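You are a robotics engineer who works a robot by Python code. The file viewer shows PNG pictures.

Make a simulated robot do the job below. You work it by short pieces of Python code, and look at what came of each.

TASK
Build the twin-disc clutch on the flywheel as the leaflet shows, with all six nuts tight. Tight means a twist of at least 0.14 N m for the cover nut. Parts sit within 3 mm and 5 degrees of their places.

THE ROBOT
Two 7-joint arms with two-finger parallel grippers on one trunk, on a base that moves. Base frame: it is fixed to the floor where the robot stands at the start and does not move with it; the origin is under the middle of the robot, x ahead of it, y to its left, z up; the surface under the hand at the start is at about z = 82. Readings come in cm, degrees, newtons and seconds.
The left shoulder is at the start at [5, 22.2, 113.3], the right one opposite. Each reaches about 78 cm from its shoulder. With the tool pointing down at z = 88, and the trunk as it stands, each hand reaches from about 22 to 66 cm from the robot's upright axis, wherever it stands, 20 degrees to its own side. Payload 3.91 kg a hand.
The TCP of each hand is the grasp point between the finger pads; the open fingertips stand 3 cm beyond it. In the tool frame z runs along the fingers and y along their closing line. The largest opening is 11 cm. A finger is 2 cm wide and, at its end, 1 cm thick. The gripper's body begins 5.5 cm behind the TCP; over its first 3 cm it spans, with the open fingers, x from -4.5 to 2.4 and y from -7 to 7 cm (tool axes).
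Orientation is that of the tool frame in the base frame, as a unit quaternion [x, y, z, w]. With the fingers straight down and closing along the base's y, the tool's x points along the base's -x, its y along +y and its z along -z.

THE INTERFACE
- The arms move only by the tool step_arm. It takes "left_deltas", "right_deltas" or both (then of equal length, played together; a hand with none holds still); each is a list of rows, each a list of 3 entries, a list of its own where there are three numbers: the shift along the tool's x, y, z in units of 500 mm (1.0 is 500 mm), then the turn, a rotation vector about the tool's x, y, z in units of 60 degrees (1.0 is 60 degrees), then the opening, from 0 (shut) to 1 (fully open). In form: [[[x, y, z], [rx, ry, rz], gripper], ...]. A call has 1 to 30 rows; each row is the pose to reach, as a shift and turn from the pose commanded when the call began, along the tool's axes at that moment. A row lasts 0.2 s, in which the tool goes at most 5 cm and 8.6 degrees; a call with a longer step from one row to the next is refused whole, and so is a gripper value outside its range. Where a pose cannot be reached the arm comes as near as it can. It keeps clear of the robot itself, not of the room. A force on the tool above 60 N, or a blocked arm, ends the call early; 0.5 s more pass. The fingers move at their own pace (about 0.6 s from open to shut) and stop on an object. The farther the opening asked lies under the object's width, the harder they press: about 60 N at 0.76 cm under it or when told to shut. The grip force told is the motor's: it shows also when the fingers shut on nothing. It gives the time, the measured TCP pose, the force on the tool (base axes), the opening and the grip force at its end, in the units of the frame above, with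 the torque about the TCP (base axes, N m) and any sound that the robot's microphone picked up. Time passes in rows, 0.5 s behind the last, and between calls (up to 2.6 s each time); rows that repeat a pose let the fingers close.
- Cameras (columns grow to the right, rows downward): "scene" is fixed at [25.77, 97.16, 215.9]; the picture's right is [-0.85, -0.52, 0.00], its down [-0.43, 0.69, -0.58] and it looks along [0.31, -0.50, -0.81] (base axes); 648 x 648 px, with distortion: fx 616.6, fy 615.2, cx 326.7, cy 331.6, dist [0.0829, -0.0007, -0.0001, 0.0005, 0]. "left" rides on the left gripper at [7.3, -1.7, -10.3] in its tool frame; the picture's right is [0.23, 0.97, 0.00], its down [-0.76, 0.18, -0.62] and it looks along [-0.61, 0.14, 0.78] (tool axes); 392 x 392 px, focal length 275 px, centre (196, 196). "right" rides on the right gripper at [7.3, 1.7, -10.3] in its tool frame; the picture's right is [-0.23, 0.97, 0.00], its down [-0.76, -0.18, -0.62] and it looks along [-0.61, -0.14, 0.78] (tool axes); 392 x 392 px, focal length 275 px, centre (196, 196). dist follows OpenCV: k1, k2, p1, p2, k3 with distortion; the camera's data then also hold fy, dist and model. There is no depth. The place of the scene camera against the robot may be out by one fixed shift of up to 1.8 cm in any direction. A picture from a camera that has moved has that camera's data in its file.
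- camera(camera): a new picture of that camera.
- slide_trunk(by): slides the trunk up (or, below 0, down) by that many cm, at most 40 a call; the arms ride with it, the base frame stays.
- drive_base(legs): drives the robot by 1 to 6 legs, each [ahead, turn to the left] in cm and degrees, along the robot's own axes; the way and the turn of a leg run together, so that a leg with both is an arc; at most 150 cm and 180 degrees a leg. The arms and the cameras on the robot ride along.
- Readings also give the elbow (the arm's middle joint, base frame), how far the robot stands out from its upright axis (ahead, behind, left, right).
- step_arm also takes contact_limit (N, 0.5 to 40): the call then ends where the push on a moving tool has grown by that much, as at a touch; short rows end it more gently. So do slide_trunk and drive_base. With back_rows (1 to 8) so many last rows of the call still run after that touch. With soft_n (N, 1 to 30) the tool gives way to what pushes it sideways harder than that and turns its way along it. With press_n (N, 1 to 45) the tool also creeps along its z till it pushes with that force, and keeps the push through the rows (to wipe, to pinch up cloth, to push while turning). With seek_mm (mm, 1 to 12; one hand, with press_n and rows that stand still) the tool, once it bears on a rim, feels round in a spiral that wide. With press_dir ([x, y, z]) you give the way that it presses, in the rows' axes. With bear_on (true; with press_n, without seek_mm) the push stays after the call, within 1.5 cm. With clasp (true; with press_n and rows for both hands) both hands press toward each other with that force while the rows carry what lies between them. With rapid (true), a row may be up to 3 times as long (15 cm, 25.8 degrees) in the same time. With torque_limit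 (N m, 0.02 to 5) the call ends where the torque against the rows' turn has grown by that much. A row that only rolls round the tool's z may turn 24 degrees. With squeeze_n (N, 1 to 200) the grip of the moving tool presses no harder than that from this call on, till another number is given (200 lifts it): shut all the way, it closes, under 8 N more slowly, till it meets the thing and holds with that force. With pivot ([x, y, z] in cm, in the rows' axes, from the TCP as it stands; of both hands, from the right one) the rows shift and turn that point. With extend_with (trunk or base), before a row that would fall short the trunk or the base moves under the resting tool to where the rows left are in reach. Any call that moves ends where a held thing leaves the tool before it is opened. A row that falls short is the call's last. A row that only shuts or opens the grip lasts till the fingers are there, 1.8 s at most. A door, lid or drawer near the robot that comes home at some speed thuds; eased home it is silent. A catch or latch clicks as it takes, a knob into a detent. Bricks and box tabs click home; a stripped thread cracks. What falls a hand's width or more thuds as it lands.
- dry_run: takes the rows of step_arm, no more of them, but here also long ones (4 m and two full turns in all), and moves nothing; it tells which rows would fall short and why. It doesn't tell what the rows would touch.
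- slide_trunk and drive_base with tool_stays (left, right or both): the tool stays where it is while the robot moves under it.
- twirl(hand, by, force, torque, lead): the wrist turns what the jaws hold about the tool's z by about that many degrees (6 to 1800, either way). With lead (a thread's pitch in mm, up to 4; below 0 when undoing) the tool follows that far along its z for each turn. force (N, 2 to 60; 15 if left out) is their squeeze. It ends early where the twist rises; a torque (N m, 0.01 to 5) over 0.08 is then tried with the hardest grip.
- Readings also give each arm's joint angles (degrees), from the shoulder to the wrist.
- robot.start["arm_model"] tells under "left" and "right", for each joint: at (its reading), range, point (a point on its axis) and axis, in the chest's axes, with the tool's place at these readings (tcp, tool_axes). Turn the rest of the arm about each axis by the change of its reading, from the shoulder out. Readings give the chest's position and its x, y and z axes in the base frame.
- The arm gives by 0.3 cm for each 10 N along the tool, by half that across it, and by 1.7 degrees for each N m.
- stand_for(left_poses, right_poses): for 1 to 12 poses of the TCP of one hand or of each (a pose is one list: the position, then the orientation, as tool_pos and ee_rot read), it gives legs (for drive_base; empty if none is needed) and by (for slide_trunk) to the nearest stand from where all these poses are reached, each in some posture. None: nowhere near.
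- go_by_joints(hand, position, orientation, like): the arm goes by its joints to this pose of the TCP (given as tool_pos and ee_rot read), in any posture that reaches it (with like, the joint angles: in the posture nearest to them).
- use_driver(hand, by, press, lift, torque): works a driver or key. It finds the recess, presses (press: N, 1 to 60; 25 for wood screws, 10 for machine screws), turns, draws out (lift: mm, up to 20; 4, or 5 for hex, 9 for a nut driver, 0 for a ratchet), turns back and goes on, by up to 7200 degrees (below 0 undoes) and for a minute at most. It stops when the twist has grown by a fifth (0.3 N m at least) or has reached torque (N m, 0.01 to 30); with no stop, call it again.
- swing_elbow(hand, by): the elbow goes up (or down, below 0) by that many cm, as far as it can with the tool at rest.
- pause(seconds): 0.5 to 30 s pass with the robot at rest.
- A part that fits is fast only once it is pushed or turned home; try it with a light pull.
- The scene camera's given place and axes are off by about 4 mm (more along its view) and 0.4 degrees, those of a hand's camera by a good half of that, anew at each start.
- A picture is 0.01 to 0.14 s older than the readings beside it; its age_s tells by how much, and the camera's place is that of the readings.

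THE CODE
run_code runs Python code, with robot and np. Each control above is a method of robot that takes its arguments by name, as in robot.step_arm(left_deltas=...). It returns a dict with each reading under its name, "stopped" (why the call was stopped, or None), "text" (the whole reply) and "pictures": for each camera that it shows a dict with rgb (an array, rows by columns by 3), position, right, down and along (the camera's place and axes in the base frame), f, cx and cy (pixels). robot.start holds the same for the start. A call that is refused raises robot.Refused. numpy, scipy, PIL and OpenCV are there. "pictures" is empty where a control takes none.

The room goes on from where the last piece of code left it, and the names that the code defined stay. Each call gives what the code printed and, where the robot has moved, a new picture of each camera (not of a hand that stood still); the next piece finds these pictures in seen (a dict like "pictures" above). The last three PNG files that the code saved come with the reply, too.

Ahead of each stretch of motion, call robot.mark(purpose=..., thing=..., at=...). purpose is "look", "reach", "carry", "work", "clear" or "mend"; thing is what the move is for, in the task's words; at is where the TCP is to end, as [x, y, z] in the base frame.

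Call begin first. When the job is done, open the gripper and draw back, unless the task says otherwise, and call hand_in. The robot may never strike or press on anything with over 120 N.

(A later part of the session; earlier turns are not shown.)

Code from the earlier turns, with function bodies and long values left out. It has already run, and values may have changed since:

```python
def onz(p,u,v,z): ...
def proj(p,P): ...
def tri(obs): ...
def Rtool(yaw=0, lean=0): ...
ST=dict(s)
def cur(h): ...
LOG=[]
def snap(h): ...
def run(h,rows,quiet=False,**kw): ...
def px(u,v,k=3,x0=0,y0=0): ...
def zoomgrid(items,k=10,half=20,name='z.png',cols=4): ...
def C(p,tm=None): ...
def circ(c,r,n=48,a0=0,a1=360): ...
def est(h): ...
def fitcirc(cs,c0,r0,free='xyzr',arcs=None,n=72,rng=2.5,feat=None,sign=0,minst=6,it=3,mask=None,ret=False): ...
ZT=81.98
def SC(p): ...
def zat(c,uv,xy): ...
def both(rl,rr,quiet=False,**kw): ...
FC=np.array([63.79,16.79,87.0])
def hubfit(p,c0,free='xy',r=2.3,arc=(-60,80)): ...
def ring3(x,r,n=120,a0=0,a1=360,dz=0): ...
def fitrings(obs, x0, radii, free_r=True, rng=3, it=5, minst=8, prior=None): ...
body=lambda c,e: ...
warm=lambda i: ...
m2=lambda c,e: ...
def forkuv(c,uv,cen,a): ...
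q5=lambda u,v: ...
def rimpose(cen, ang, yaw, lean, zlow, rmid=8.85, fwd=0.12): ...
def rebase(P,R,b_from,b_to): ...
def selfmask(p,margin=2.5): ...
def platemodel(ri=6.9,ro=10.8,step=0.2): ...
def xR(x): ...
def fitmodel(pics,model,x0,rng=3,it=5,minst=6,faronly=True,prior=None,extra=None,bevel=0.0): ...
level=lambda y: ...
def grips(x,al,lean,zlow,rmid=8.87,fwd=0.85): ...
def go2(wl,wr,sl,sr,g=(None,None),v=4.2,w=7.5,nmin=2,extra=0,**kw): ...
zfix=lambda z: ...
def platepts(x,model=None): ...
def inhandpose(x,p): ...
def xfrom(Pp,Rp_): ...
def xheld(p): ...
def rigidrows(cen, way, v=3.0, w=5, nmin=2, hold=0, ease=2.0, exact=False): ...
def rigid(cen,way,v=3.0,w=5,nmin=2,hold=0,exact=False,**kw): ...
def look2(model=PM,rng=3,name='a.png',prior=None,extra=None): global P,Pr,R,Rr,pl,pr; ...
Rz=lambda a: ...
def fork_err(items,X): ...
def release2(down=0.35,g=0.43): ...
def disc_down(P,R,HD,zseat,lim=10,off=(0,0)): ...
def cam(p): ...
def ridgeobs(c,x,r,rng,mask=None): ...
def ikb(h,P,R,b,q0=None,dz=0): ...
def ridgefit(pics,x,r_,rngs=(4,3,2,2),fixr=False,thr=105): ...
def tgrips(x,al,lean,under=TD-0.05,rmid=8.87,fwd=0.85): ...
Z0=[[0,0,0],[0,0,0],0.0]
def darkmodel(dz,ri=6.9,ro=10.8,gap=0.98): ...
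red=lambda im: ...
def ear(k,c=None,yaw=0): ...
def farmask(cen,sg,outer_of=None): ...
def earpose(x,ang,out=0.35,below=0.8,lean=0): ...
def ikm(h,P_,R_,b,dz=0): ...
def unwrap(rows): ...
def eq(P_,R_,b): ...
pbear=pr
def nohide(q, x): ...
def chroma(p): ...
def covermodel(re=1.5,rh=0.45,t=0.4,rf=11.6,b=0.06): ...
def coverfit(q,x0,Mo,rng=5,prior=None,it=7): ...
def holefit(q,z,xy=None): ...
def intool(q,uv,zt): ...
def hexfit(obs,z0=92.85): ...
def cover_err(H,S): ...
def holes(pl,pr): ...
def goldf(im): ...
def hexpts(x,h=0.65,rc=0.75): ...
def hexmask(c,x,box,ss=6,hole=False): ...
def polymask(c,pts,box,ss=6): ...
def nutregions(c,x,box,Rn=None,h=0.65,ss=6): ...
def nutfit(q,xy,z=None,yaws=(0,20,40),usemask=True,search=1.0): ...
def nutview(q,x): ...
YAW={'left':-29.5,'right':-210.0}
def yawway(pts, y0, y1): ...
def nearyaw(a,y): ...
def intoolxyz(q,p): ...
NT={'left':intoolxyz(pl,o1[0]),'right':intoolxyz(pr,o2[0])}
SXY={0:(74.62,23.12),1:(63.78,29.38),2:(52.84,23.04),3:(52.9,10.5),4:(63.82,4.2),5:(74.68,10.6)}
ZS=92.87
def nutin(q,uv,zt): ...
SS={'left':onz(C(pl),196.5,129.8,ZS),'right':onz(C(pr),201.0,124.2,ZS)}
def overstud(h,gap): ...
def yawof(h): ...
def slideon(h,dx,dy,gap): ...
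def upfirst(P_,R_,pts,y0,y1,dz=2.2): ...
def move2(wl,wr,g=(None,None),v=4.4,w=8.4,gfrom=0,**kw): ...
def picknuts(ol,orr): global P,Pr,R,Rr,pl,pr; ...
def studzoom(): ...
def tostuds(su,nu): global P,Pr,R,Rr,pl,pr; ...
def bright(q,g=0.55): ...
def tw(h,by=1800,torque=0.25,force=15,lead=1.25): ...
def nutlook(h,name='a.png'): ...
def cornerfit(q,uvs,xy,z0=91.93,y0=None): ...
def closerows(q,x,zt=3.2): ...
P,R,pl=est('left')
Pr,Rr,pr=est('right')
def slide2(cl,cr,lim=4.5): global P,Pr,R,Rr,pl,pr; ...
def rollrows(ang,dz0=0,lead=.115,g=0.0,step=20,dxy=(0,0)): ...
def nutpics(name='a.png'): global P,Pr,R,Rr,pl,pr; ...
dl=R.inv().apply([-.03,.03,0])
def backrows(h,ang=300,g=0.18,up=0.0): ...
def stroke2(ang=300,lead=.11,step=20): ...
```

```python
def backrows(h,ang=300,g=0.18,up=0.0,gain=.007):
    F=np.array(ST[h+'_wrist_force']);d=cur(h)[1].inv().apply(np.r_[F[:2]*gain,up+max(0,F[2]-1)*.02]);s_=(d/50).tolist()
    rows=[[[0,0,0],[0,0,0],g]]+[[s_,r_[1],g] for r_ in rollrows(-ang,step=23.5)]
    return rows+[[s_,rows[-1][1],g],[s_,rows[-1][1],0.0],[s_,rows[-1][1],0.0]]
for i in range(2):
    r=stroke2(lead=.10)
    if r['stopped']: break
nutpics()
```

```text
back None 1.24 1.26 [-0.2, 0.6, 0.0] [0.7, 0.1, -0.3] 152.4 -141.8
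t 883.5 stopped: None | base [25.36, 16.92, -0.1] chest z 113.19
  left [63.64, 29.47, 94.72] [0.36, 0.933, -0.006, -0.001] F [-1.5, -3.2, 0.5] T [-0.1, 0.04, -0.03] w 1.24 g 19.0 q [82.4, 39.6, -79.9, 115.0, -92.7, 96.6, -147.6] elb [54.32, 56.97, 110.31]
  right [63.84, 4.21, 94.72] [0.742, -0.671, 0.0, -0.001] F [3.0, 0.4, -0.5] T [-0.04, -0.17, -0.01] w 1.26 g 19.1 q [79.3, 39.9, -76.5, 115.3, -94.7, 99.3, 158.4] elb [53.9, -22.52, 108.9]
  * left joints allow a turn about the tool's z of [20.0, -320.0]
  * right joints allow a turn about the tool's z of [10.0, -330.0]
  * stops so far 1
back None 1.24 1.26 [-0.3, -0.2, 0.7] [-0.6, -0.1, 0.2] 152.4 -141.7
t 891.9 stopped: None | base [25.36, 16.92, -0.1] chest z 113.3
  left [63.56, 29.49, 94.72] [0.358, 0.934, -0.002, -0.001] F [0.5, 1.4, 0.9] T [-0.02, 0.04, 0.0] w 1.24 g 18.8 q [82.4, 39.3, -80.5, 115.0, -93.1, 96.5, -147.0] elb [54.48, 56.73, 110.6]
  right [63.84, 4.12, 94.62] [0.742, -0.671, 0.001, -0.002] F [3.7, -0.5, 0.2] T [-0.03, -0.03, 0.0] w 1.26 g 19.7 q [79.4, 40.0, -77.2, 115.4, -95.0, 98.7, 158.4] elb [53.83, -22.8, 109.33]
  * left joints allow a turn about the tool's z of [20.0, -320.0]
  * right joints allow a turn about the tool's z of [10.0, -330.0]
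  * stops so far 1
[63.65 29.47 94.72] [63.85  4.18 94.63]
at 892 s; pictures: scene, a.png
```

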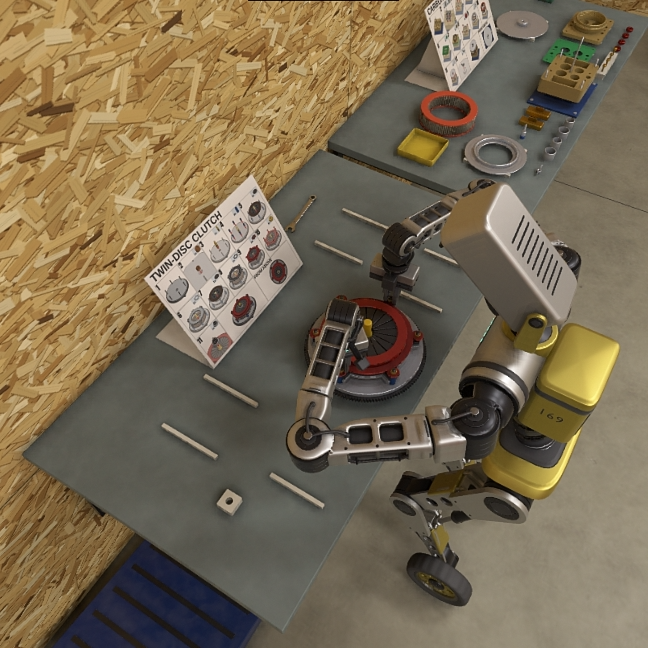

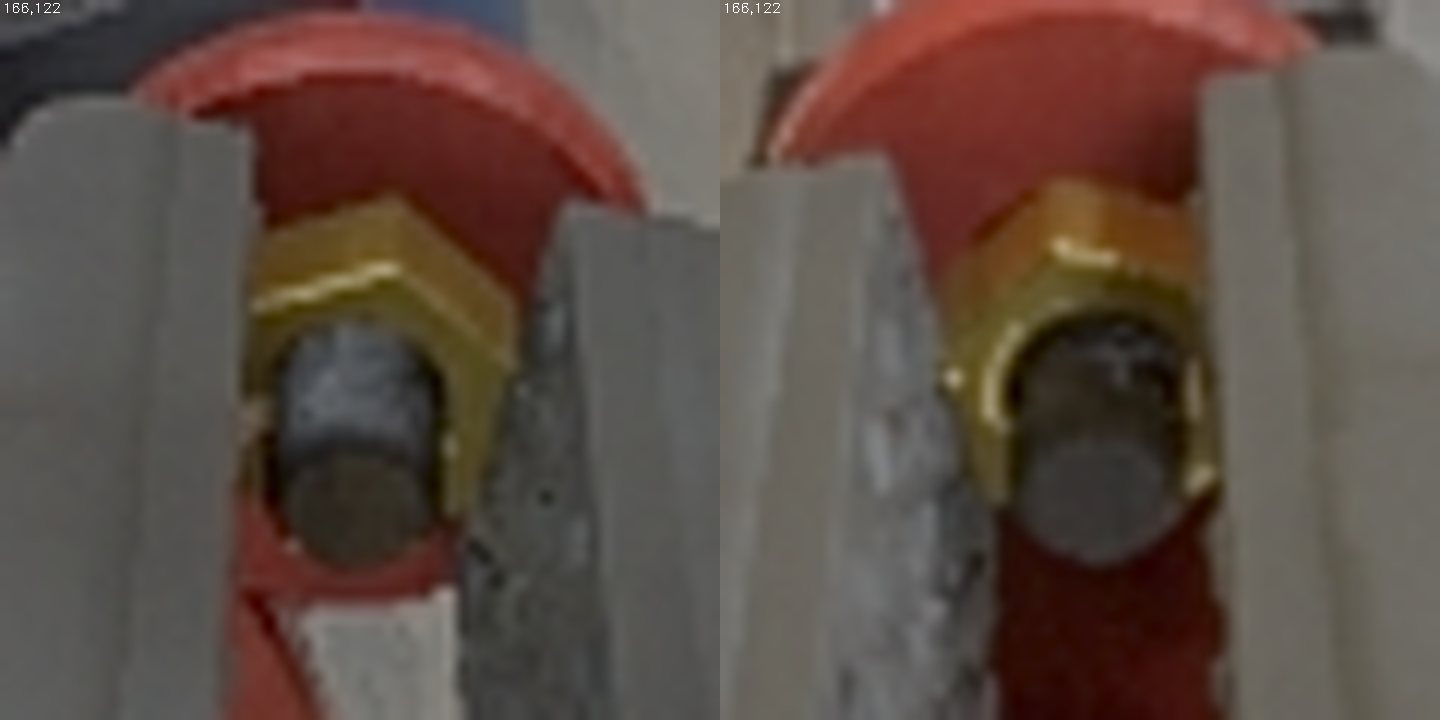

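```python
r=both(backrows('left',300,up=.04),backrows('right',300,up=.09),quiet=True,squeeze_n=25,torque_limit=0.2);print(r['stopped'],r['left_width'],r['right_width'])
J0=(r['left_joint angles'][6],r['right_joint angles'][6])
if not r['stopped']:
    r=both(rollrows(300,lead=.11,step=11),rollrows(300,lead=.11,step=11),torque_limit=0.1);print(J0[0]-r['left_joint angles'][6],r['right_joint angles'][6]-J0[1])
nutpics()
```

```text
None 1.24 1.25
t 902.3 stopped: stopped in row 26 (left hand): the torque grew by the amount asked; the commanded pose is now the measured one | base [25.36, 16.92, -0.1] chest z 113.31
  left [63.61, 29.47, 94.67] [-0.051, 0.999, -0.006, 0.001] F [0.5, -0.8, 0.0] T [-0.01, 0.0, -0.18] w 1.24 g 21.8 q [81.2, 39.4, -79.1, 115.1, -93.9, 97.0, -99.4] elb [54.29, 56.71, 110.08]
  right [63.82, 4.29, 94.62] [0.951, -0.31, -0.001, 0.0] F [0.5, 1.3, -0.4] T [-0.07, 0.06, -0.01] w 1.25 g 21.5 q [79.8, 39.9, -77.6, 115.1, -94.6, 98.4, 110.1] elb [54.01, -22.75, 109.53]
  * left joints allow a turn about the tool's z of [70.0, -270.0]
  * right joints allow a turn about the tool's z of [60.0, -280.0]
  * stops so far 1
  * stopped in row 26 (left hand) the torque grew by the amount asked; the commanded pose is now the measured one
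251.8 251.9
[63.74 29.45 94.67] [63.84  4.31 94.59]
at 902 s; pictures: scene, right, left, a.png
```

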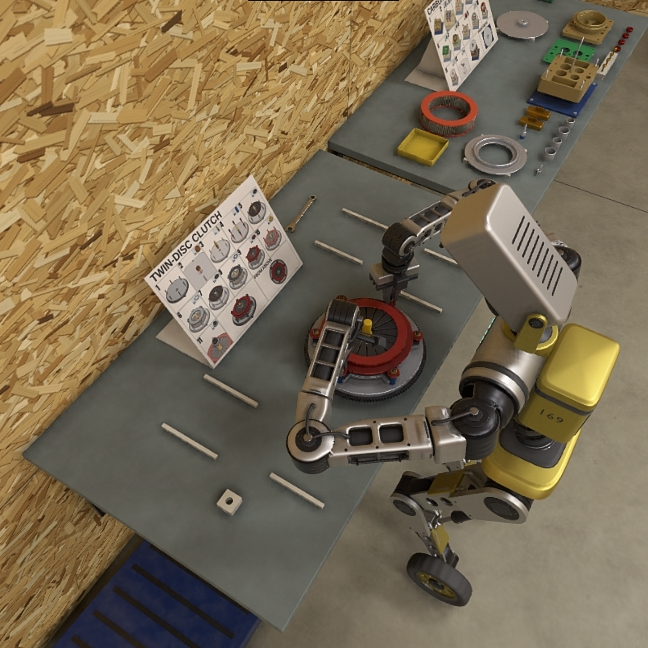

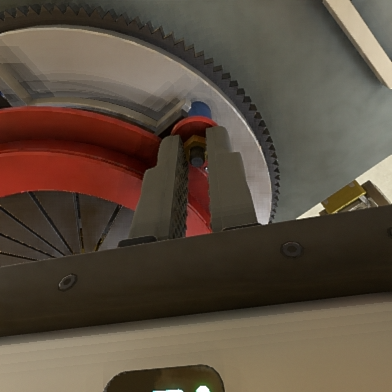

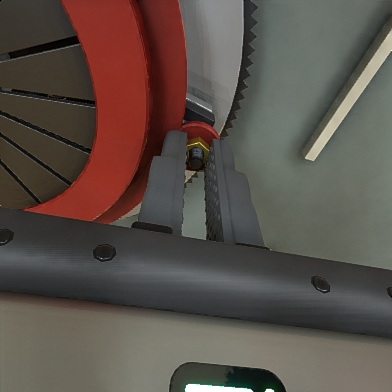

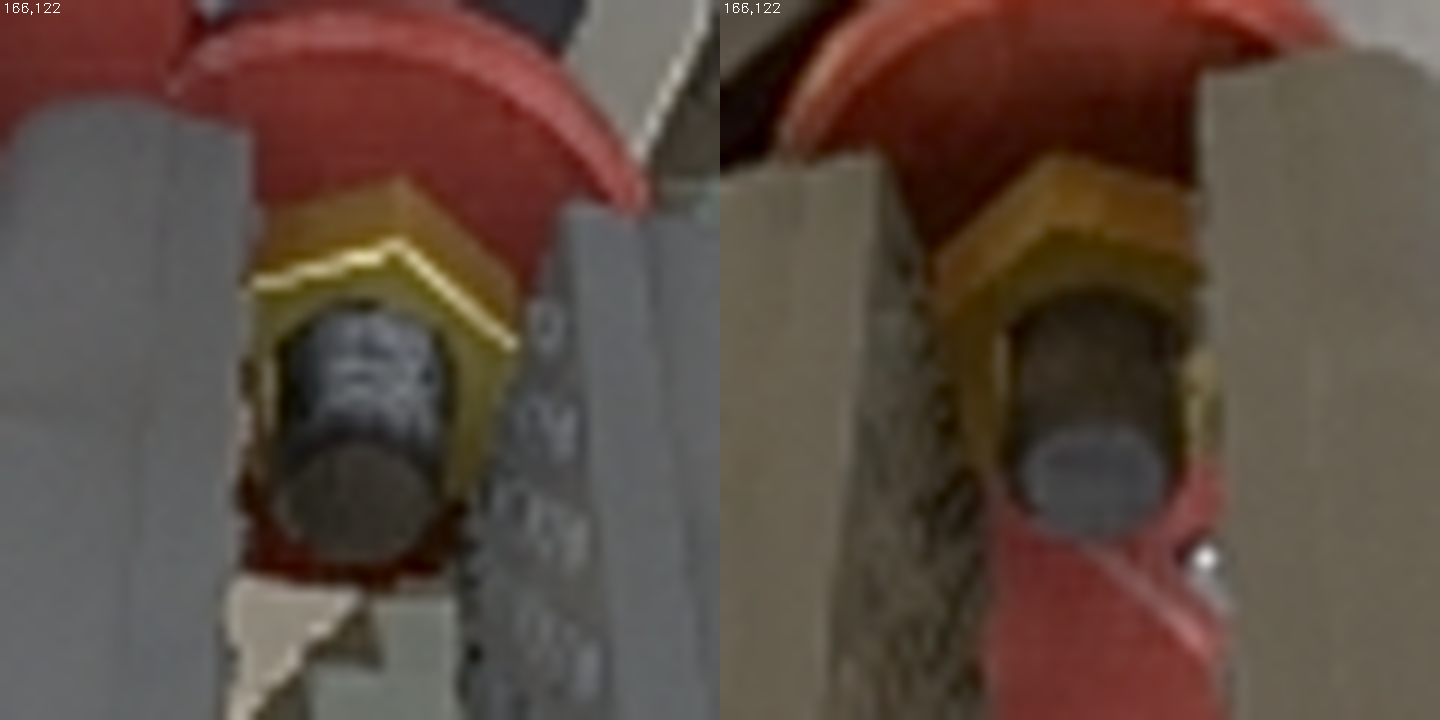

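```python
def nip(h,target=0.27,maxdeg=25):
    y0=yawof(h);r=run(h,[[[0,0,0],[0,0,.5/60],0.0]]*2,squeeze_n=200,quiet=True);t0=r[h+'_torque'][2];print('gripped',r[h+'_width'],r[h+'_gripper_force'],t0)
    if t0<target:
        r=run(h,[[[0,0,0],[0,0,a/60],0.0] for a in np.arange(1,maxdeg+.1,1.)],torque_limit=max(.08,target-t0),quiet=True);print(r['stopped'],r[h+'_torque'],'rolled',(y0-yawof(h))%360)
        if r['stopped']:
            r=run(h,[[[0,0,0],[0,0,1.0/60],0.0]]*3,quiet=True)
    print('steady',r[h+'_torque'],r[h+'_wrist_force'],r[h+'_width'],'rolled',(y0-yawof(h))%360);return r
r=nip('left')
```

```text
gripped 1.21 55.9 -0.05
stopped in row 11 (left hand): the torque grew by the amount asked; the commanded pose is now the measured one [0.0, -0.06, -0.08] rolled 8.36599218300733
steady [0.02, 0.0, 0.16] [0.1, -1.0, 0.5] 1.2 rolled 8.59472919305829
at 908 s; pictures: scene, left
```

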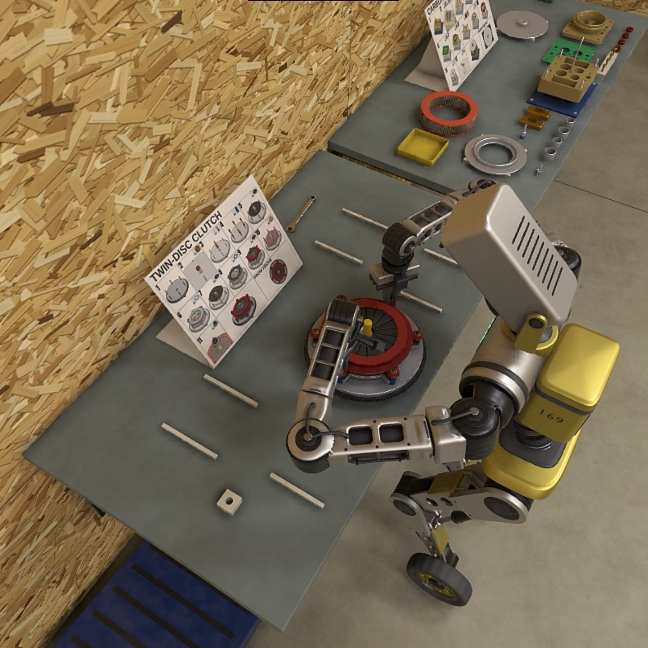

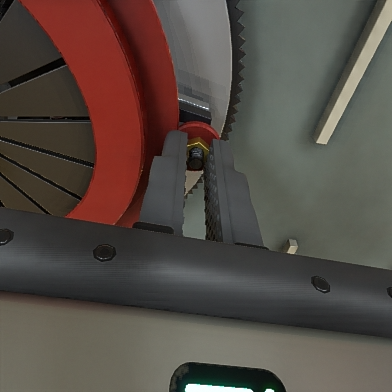

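```python
y0=yawof('left');r=run('left',[[[0,0,0],[0,0,.6/60],0.0]]*3,quiet=True);print('left steady',r['left_torque'],y0-yawof('left'))
robot.mark(purpose='work',thing='cover nut',at=[63.8,4.25,94.6])
rb=backrows('right',240,up=.04)
rl=[[[0,0,0],[0,0,-.8/60],0.0],[[0,0,0],[0,0,-.8/60],0.18]] if r['left_torque'][2]>.22 else [Z0]
r=both(rl,rb,quiet=True);print(r['stopped'],r['left_width'],r['right_width'],r['right_gripper_force'],r['right_torque'])
J0=r['right_joint angles'][6]
r=run('right',rollrows(290,lead=.08,step=10.2),torque_limit=0.1);print(r['right_joint angles'][6]-J0);nutpics()
```

```text
left steady [0.22, -0.01, 0.3] 0.5728898260031468
None 1.98 1.25 20.6 [-0.03, 0.03, 0.07]
t 913.9 stopped: stopped in row 4 (right hand): the torque grew by the amount asked; the commanded pose is now the measured one | base [25.36, 16.92, -0.1] chest z 113.5
  right [63.81, 4.25, 94.63] [-0.032, 0.999, 0.003, 0.0] F [1.1, 0.6, -0.2] T [0.02, -0.06, -0.11] w 1.25 g 21.2 q [82.7, 40.4, -81.1, 115.0, -93.2, 95.7, -109.6] elb [54.2, -22.75, 110.56]
  * right joints allow a turn about the tool's z of [280.0, -60.0]
  * stops so far 1
  * stopped in row 4 (right hand) the torque grew by the amount asked; the commanded pose is now the measured one
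20.5
[63.79 29.41 94.72] [63.9   4.22 94.68]
at 914 s; pictures: scene, right, left, a.png
```

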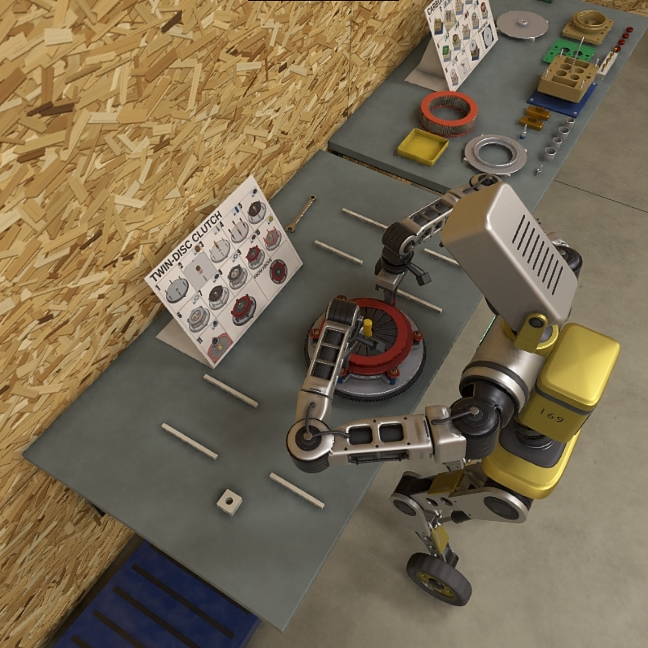

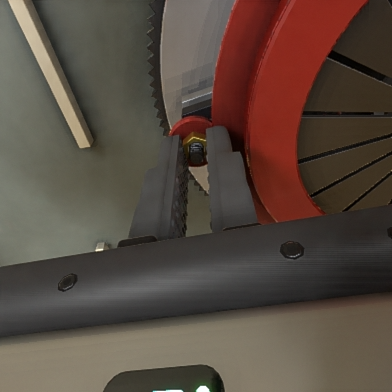

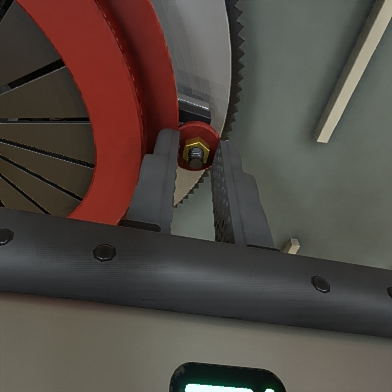

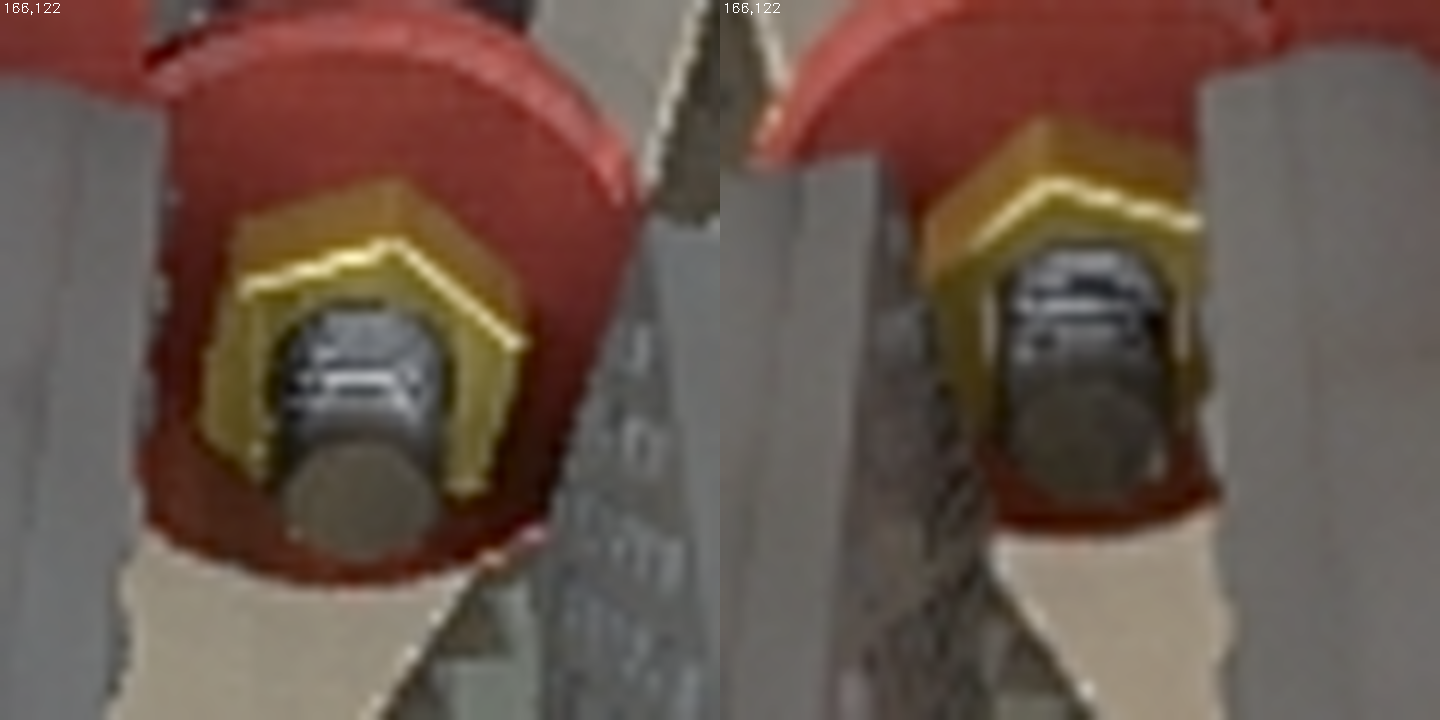

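```python
r=nip('right')
if r['right_torque'][2]<.22:
    y0=yawof('right');r=run('right',[[[0,0,0],[0,0,.6/60],0.0]]*3,quiet=True);print('steady',r['right_torque'],y0-yawof('right'))
```

```text
gripped 1.18 56.7 0.04
stopped in row 11 (right hand): the torque grew by the amount asked; the commanded pose is now the measured one [0.16, -0.1, 0.07] rolled 9.978306293322436
steady [-0.16, 0.1, 0.21] [0.7, 1.0, -0.2] 1.19 rolled 9.978306293322436
steady [-0.12, 0.02, 0.26] 0.9151853182127994
at 920 s; pictures: scene, right
```

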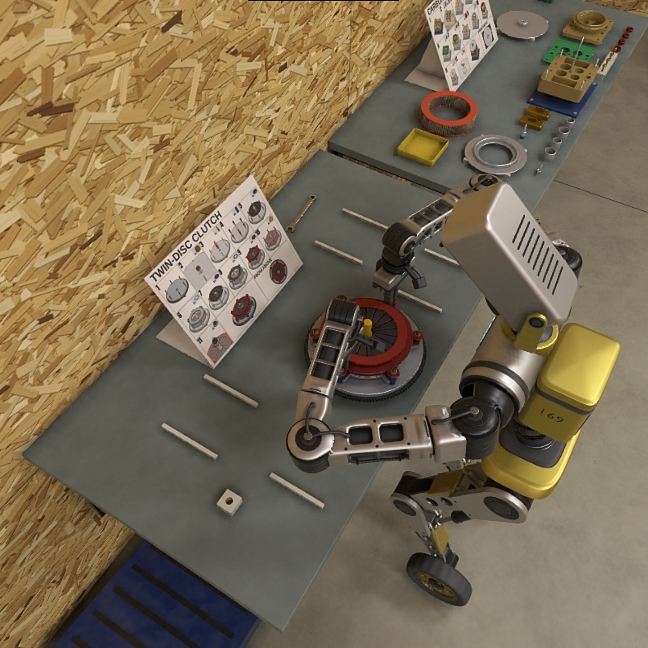

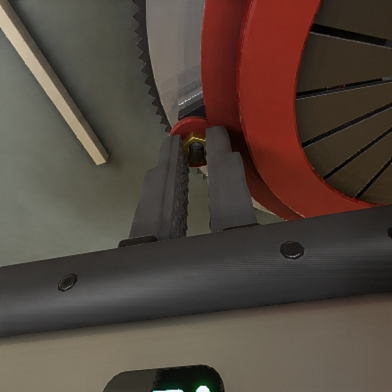

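```python
def findlog(h,p): return [q for q in LOG if q['h']==h and np.linalg.norm(q['P']-p)<.03][-1]
q5=findlog('right',[74.67,10.56,94.55]);q2_=findlog('left',[52.68,23.07,94.58])
o5=cornerfit(q5,[px(u,v,10,151,105) for u,v in((400,368),(545,375),(597,470),(320,465))],SXY[5]);o2=cornerfit(q2_,[px(u,v,10,151,105) for u,v in((443,385),(563,440),(568,562),(330,455))],SXY[2]);print(o5,o2)
robot.mark(purpose='reach',thing='cover nuts',at=[74.7,10.63,94.65])
r=run('right',[[[0,0,0],[0,0,-.6/60],0.18]],quiet=True);print(r['right_width'])
P,R,pl=est('left');Pr,Rr,pr=est('right');YAW.update(left=yawof('left'),right=yawof('right'))
yl=nearyaw(o2[0][2],YAW['left']+10);yr=nearyaw(o5[0][2],YAW['right']-10);print(YAW,yl,yr)
wl=upfirst(P,R,[[58.3,26.5,97.9],[52.8,23.08,97.1]],YAW['left'],yl,dz=2.2);wr=upfirst(Pr,Rr,[[69.3,7.2,97.9],[74.7,10.63,97.1]],YAW['right'],yr,dz=2.2)
r=move2(wl,wr,g=(.19,.19),v=3.2);YAW.update(left=yl,right=yr)
P,R,pl=est('left');Pr,Rr,pr=est('right')
zoomgrid([(bright(q,.7),198,138,proj(C(q),np.vstack([circ(np.r_[xy,ZS],.31,20),circ(np.r_[xy,91.98],.72,6,y,y+360)]))) for q,xy,y in((pl,(52.8,23.08),yl),(pr,(74.7,10.63),yr))],k=12,half=32,name='a.png')
```

```text
(array([74.72, 10.66, 12.43]), array([-0.2, -0.6, -0.4, -0.6,  0.4,  1.1,  0.3,  0.3])) (array([52.85, 23.14, 31.54]), array([-0.1,  0.1,  0.2,  0.2,  0.1, -0.1, -0.2, -0.1]))
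1.99
{'left': np.float64(-3.3221942324934592), 'right': np.float64(-7.224178791221798)} 31.54 12.43
rows 7 7
t 922.8 stopped: None | base [25.36, 16.92, -0.1] chest z 113.5
  left [52.73, 23.15, 97.03] [-0.27, 0.963, 0.002, 0.001] F [0.6, 0.8, 0.7] T [0.04, -0.01, 0.05] w 2.08 g 0.1 q [83.9, 27.0, -78.8, 131.2, -88.5, 100.2, -44.9] elb [57.44, 51.24, 111.02]
  right [74.78, 10.74, 97.23] [-0.108, 0.994, 0.003, -0.005] F [-0.5, -1.0, -0.2] T [0.0, 0.01, -0.01] w 2.09 g 0.2 q [87.3, 19.6, -80.9, 80.2, -93.4, 97.8, -132.1] elb [59.2, -13.13, 112.34]
  * left joints allow a turn about the tool's z of [120.0, -210.0]
  * right joints allow a turn about the tool's z of [300.0, -40.0]
  * stops so far 1
at 923 s; pictures: scene, right, left, a.png
```

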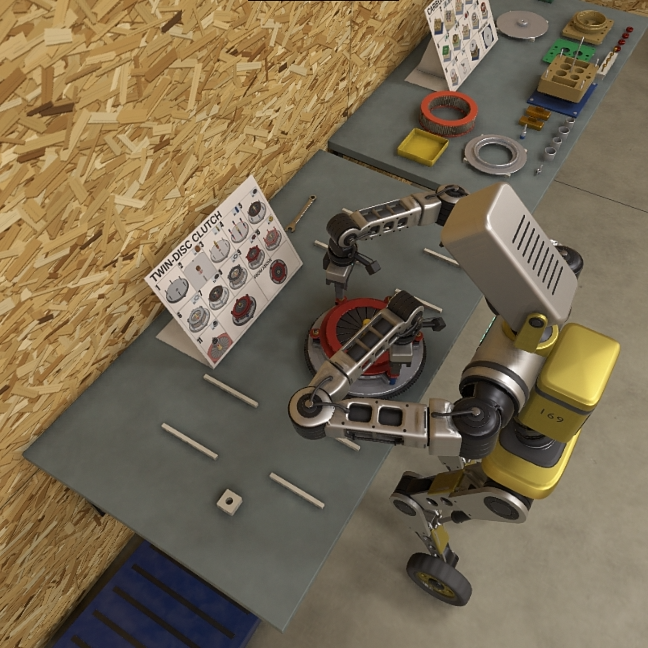

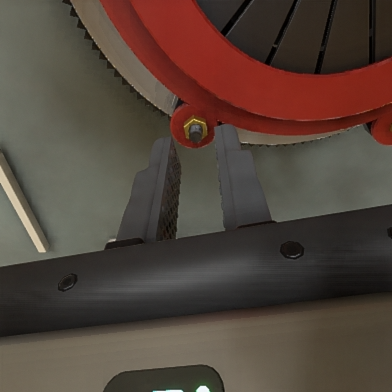

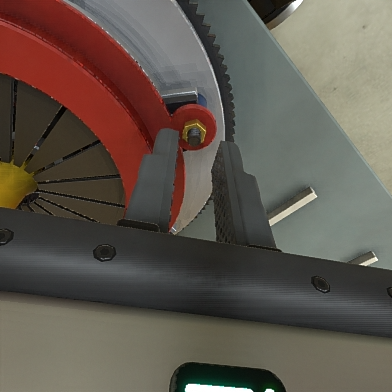

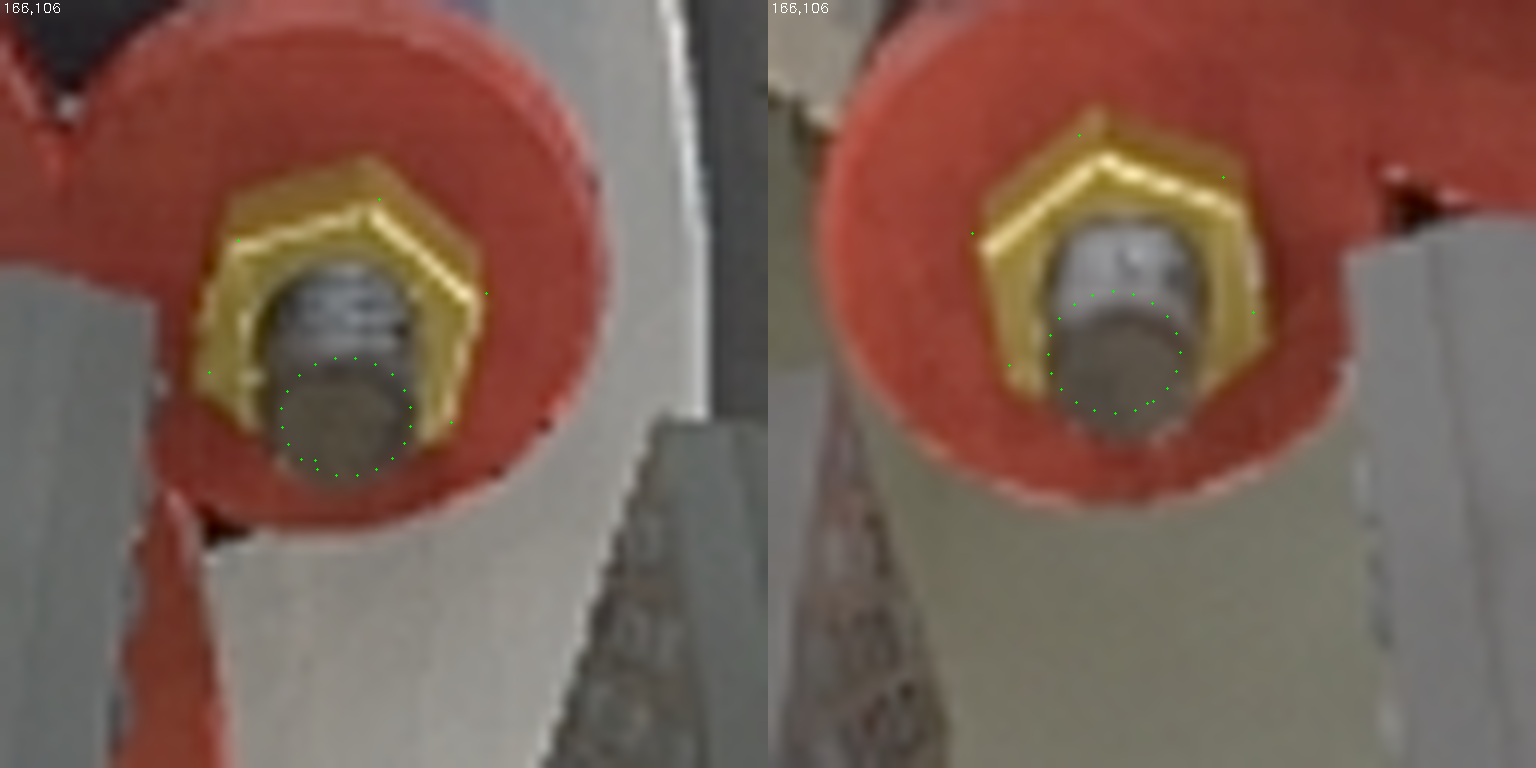

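```python
sl_=onz(C(pl),*px(340,426,12,166,106),ZS+.05);sr_=onz(C(pr),*px(1123-768,377,12,166,106),ZS+.05);print(sl_,sr_)
r=go2([(np.r_[sl_[:2],94.68],Rtool(yl))],[(np.r_[sr_[:2],94.62],Rtool(yr))],(P,R),(Pr,Rr),v=1.0,nmin=3,contact_limit=3)
if r['stopped'] is None:
    robot.mark(purpose='work',thing='cover nuts',at=[74.7,10.63,94.62])
    rows=[Z0]*3+[[[0,0,0],[0,0,.9/60],0.0]]*3;y0=(yawof('left'),yawof('right'))
    r=both(rows,rows,squeeze_n=200);print(y0[0]-yawof('left'),y0[1]-yawof('right'))
nutpics()
```

```text
[52.83383401 23.07515754 92.92      ] [74.79920452 10.67252736 92.92      ]
t 924.4 stopped: None | base [25.36, 16.92, -0.1] chest z 113.5
  left [52.72, 23.06, 94.68] [-0.273, 0.962, 0.001, 0.0] F [0.4, 0.3, -0.5] T [-0.01, -0.03, -0.04] w 2.08 g 0.0 q [81.3, 27.2, -81.7, 131.3, -93.0, 98.5, -45.0] elb [57.46, 51.02, 109.7]
  right [74.78, 10.56, 94.59] [-0.109, 0.994, 0.0, 0.003] F [0.4, -0.2, 0.0] T [0.0, 0.01, 0.01] w 2.09 g 0.1 q [84.9, 20.3, -82.4, 81.4, -95.8, 94.8, -131.7] elb [58.68, -13.45, 111.36]
  * left joints allow a turn about the tool's z of [120.0, -220.0]
  * right joints allow a turn about the tool's z of [310.0, -40.0]
  * stops so far 1
t 926.0 stopped: None | base [25.36, 16.92, -0.1] chest z 113.5
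  left [52.71, 23.07, 94.68] [-0.27, 0.963, 0.001, 0.0] F [1.0, 0.3, 0.2] T [0.02, 0.06, 0.29] w 1.2 g 60.1 q [81.3, 27.2, -81.7, 131.3, -93.0, 98.5, -45.5] elb [57.29, 51.21, 109.93]
  right [74.77, 10.6, 94.59] [-0.099, 0.995, 0.001, 0.002] F [-1.0, 1.9, 0.5] T [0.08, 0.07, -0.1] w 1.18 g 59.5 q [84.9, 20.3, -82.4, 81.4, -95.8, 94.7, -130.8] elb [58.68, -13.45, 111.36]
  * left joints allow a turn about the tool's z of [120.0, -220.0]
  * right joints allow a turn about the tool's z of [310.0, -40.0]
  * stops so far 1
0.3619512273021819 1.152000571375206
[52.81 23.08 94.7 ] [74.76 10.58 94.59]
at 926 s; pictures: scene, right, left, a.png
```

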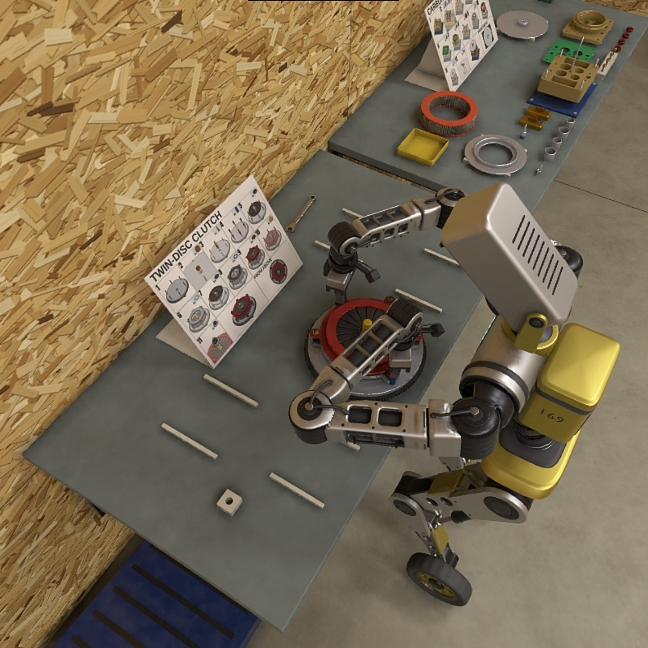

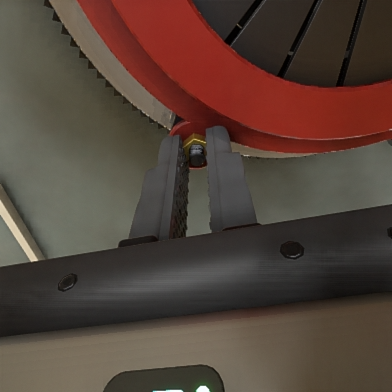

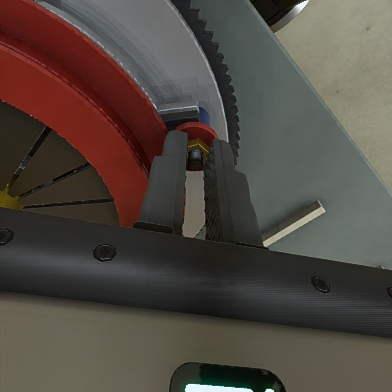

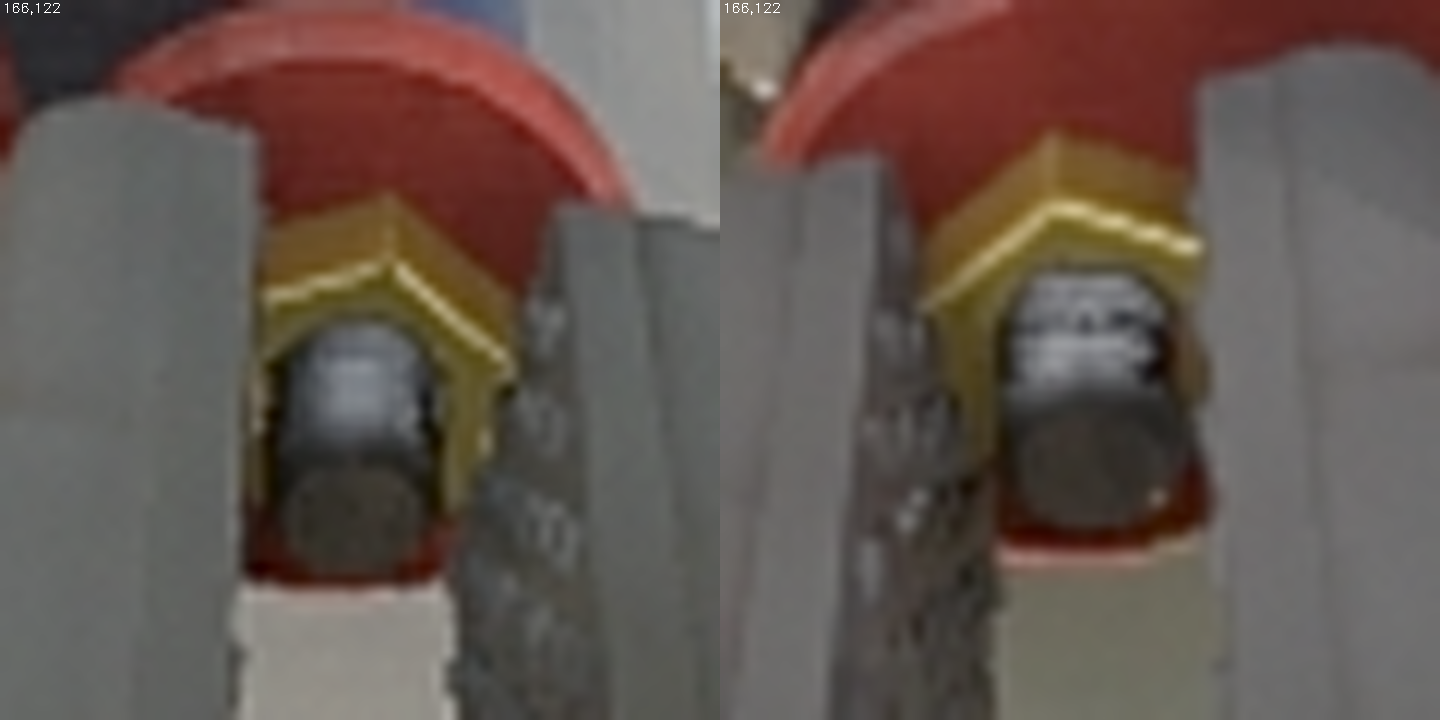

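```python
r=nip('right')
if r['right_torque'][2]<.22:
    y0=yawof('right');r=run('right',[[[0,0,0],[0,0,.6/60],0.0]]*3,quiet=True);print('steady',r['right_torque'],y0-yawof('right'))
# bearing, from the pictures taken earlier
c=C(pbear);zoomgrid([(pbear,147,106)],k=14,half=32,name='a.png')
```

```text
gripped 1.18 59.7 -0.11
stopped in row 7 (right hand): the torque grew by the amount asked; the commanded pose is now the measured one [0.01, -0.03, 0.03] rolled 5.29018661171957
steady [-0.08, 0.02, 0.35] [0.5, 0.3, 0.2] 1.17 rolled 5.519401935275194
at 930 s; pictures: scene, right, a.png
```

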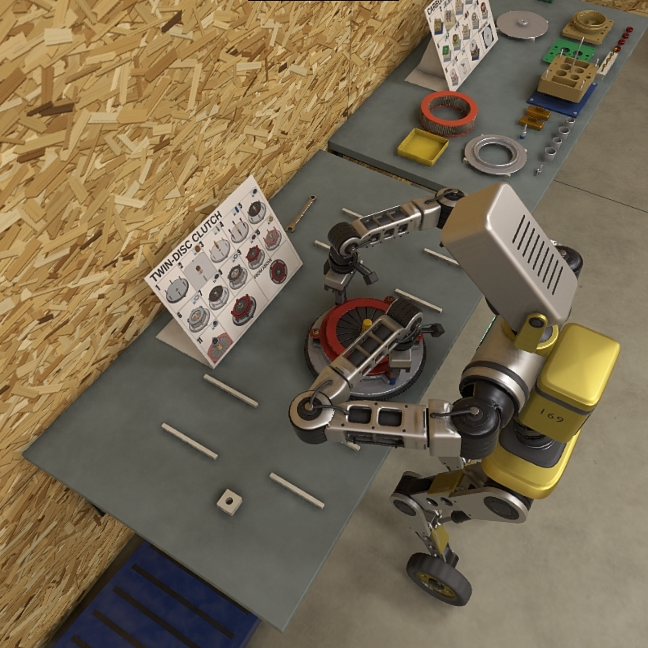

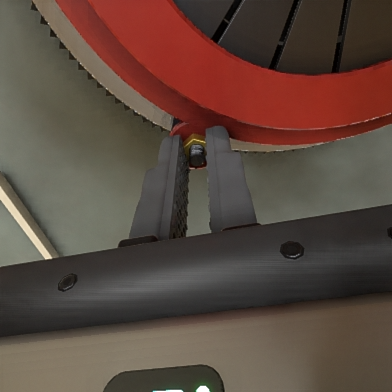

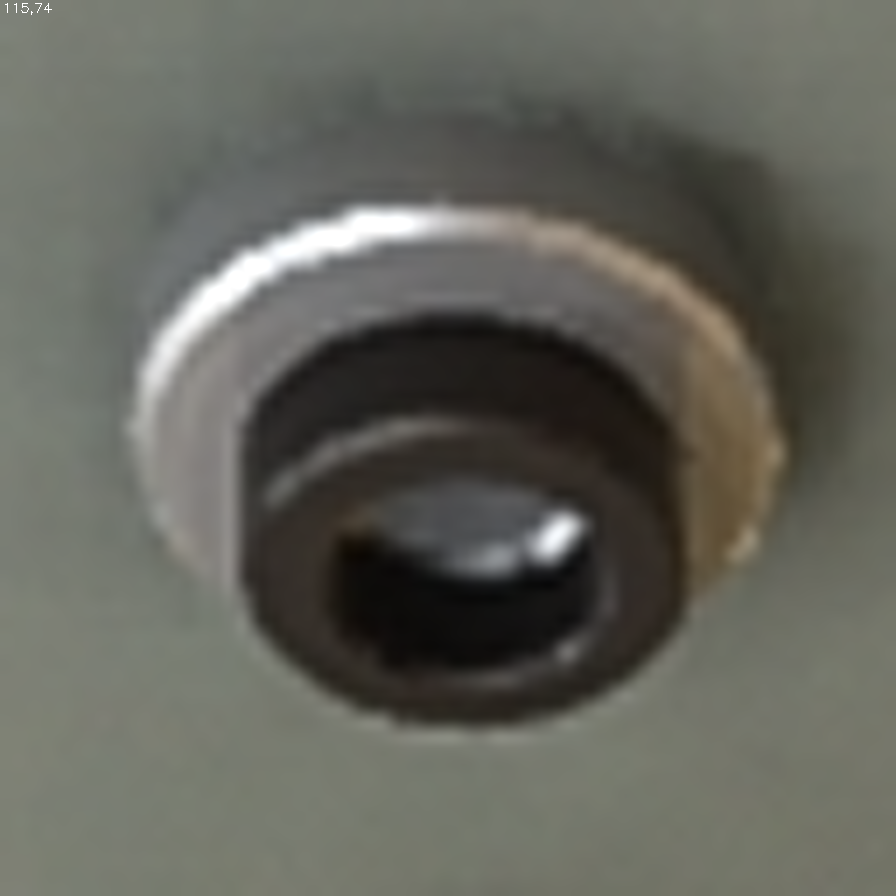

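```python
c=C(pbear);T=lambda u,v:px(u,v,14,115,74)
p1=tri([(c,*T(463,575)),(C(LOG[33]),*px(813-784,486,2)),(C(LOG[32]),*px(382,419,2))]);print(p1)
b0=p1[0]
for nm,z,r0,arc in(('black top',b0[2],2.0,None),('bore',b0[2],1.25,None),('base top',ZT+1.4,3.0,None)):
    xo,i=fitcirc([c,C(LOG[32]),C(LOG[33])],[b0[0],b0[1],z],r0,rng=2,n=72,it=4);print(nm,xo,i)
print([zat(c,T(455,v),b0[:2]+rr*(c['position'][:2]-b0[:2])/np.linalg.norm(c['position'][:2]-b0[:2])).round(2) for v,rr in((115,3),(215,3),(315,2),(425,2))])
cand=[q for q in LOG[140:] if (lambda uv,d:d>3 and 20<uv[0]<372 and 20<uv[1]<245 and not selfmask(q,6)[int(uv[1]),int(uv[0])])(proj(C(q),[np.r_[FC[:2],94.5]])[0],(np.r_[FC[:2],94.5]-C(q)['position'])@C(q)['along'])]
print([(q['id'],q['h']) for q in cand])
zoomgrid([(bright(q,.8),*proj(C(q),[np.r_[FC[:2],94.5]])[0]) for q in cand[:8]],k=4,half=45,name='a.png',cols=4)
```

```text
(array([ 58.82242452, -37.36287323,  83.26669595]), [np.float64(0.3), np.float64(0.15), np.float64(0.33)])
black top [ 59.372 -38.324  82.508   2.316] (127, 0.29)
bore [ 58.677 -37.093  83.261   1.135] (81, 0.24)
base top [ 58.87  -37.075  83.385   2.694] (108, 0.35)
[array([ 57.61, -34.6 ,  81.1 ]), array([ 57.57, -34.63,  82.31]), array([ 58.01, -35.53,  82.46]), array([ 57.96, -35.55,  83.76])]
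[(176, 'left')]
at 930 s; pictures: a.png
```

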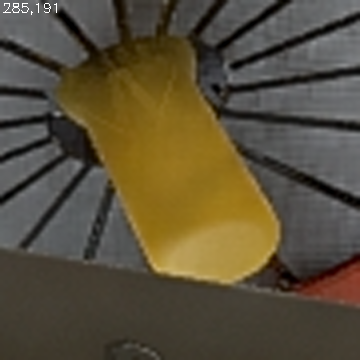

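```python
n0=onz(c,*T(450,112),ZT);dirn=(n0-c['position'])[:2];dirn/=np.linalg.norm(dirn);rb=2.8
for _ in range(4):
    cb=np.r_[n0[:2]+rb*dirn,ZT+1.2];rb=(785-130)/14/2/275*((cb-c['position'])@c['along'])
print(cb,rb)
zb=zat(c,T(452,212),cb[:2]-rb*dirn)[2];zt=zat(c,T(463,575),cb[:2])[2];dt=(np.r_[cb[:2],zt]-c['position'])@c['along'];print('base top',zb,'top',zt,'r top',(688-240)/28/275*dt,'bore',(603-330)/28/275*dt)
BB=dict(c=cb[:2],rb=rb,zb=zb,zt=zt,rt=(688-240)/28/275*dt,ri=(603-330)/28/275*dt)
def bpts(xy,z0=ZT): return np.vstack([circ(np.r_[xy,z0],BB['rb'],40),circ(np.r_[xy,z0+BB['zb']-ZT],BB['rb'],40),circ(np.r_[xy,z0+BB['zt']-ZT],BB['rt'],30),circ(np.r_[xy,z0+BB['zt']-ZT],BB['ri'],24)])
sc=snap('scene')
zoomgrid([(q,*proj(cq,[cb])[0],proj(cq,bpts(cb[:2]))) for q,cq in((pbear,c),(LOG[32],C(LOG[32])),(sc,SC(sc)))],k=8,half=32,name='a.png')
```

```text
[ 58.62977228 -36.52729952  83.18      ] 2.9883579473557993
base top 83.15290295480013 top 84.39362439801529 r top 2.013738466020358 bore 1.2271218777311557
at 930 s; pictures: a.png
```

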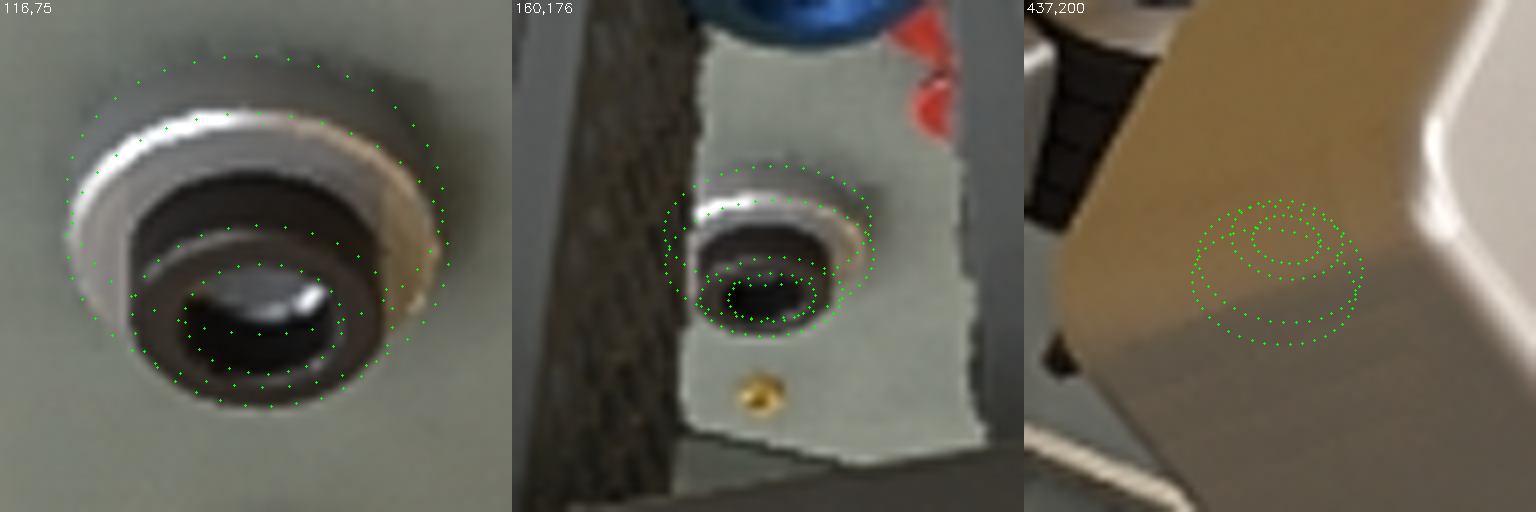

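```python
robot.mark(purpose='reach',thing='release bearing',at=[58.6,-36.5,86.4])
o=[[[0,0,0],[0,0,-.6/60],0.18]];r=both(o,o,quiet=True);print(r['left_width'],r['right_width'])
P,R,pl=est('left');Pr,Rr,pr=est('right');YAW.update(left=yawof('left'),right=yawof('right'))
wl=[(P+[0,0,2.4],R),(np.array([51,26,100.5]),Rtool(10,6)),(np.array([47,35,103.5]),Rtool(-42,24))]
wr=upfirst(Pr,Rr,[[73.5,6.5,98.7],[65,-18,97.5],[59.2,-34.5,93.5],[*BB['c'],90.2]],YAW['right'],-80,dz=2.4)
r=move2(wl,wr,g=(.5,.52),gfrom=.35);YAW.update(right=-80)
P,R,pl=est('left');Pr,Rr,pr=est('right')
zoomgrid([(pr,*proj(C(pr),[np.r_[BB['c'],83.5]])[0],proj(C(pr),bpts(BB['c'])))],k=7,half=60,name='a.png')
```

```text
1.95 1.99
rows 14 14
DRY left hand would fall short: row 7, 8, 9, 10, 11, 12, 13, 14 (row 7: joint 4 at its end (1 is at the shoulder); short by 1.1 cm and 5.0 degrees; the last pose is in reach with the trunk moved by -15.0 cm; with extend_with the robot looks for a place from which the rows are in reach)
Traceback (most recent call last):
  File "code189", line 6, in <module>
    r=move2(wl,wr,g=(.5,.52),gfrom=.35);YAW.update(right=-80)
  File "code156", line 12, in move2
    if r is None: raise RuntimeError('not in reach')
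                  ^^^^^^^^^^^^^^^^^^^^^^^^^^^^^^^^^^
RuntimeError: not in reach
at 930 s; pictures: scene, right, left
```

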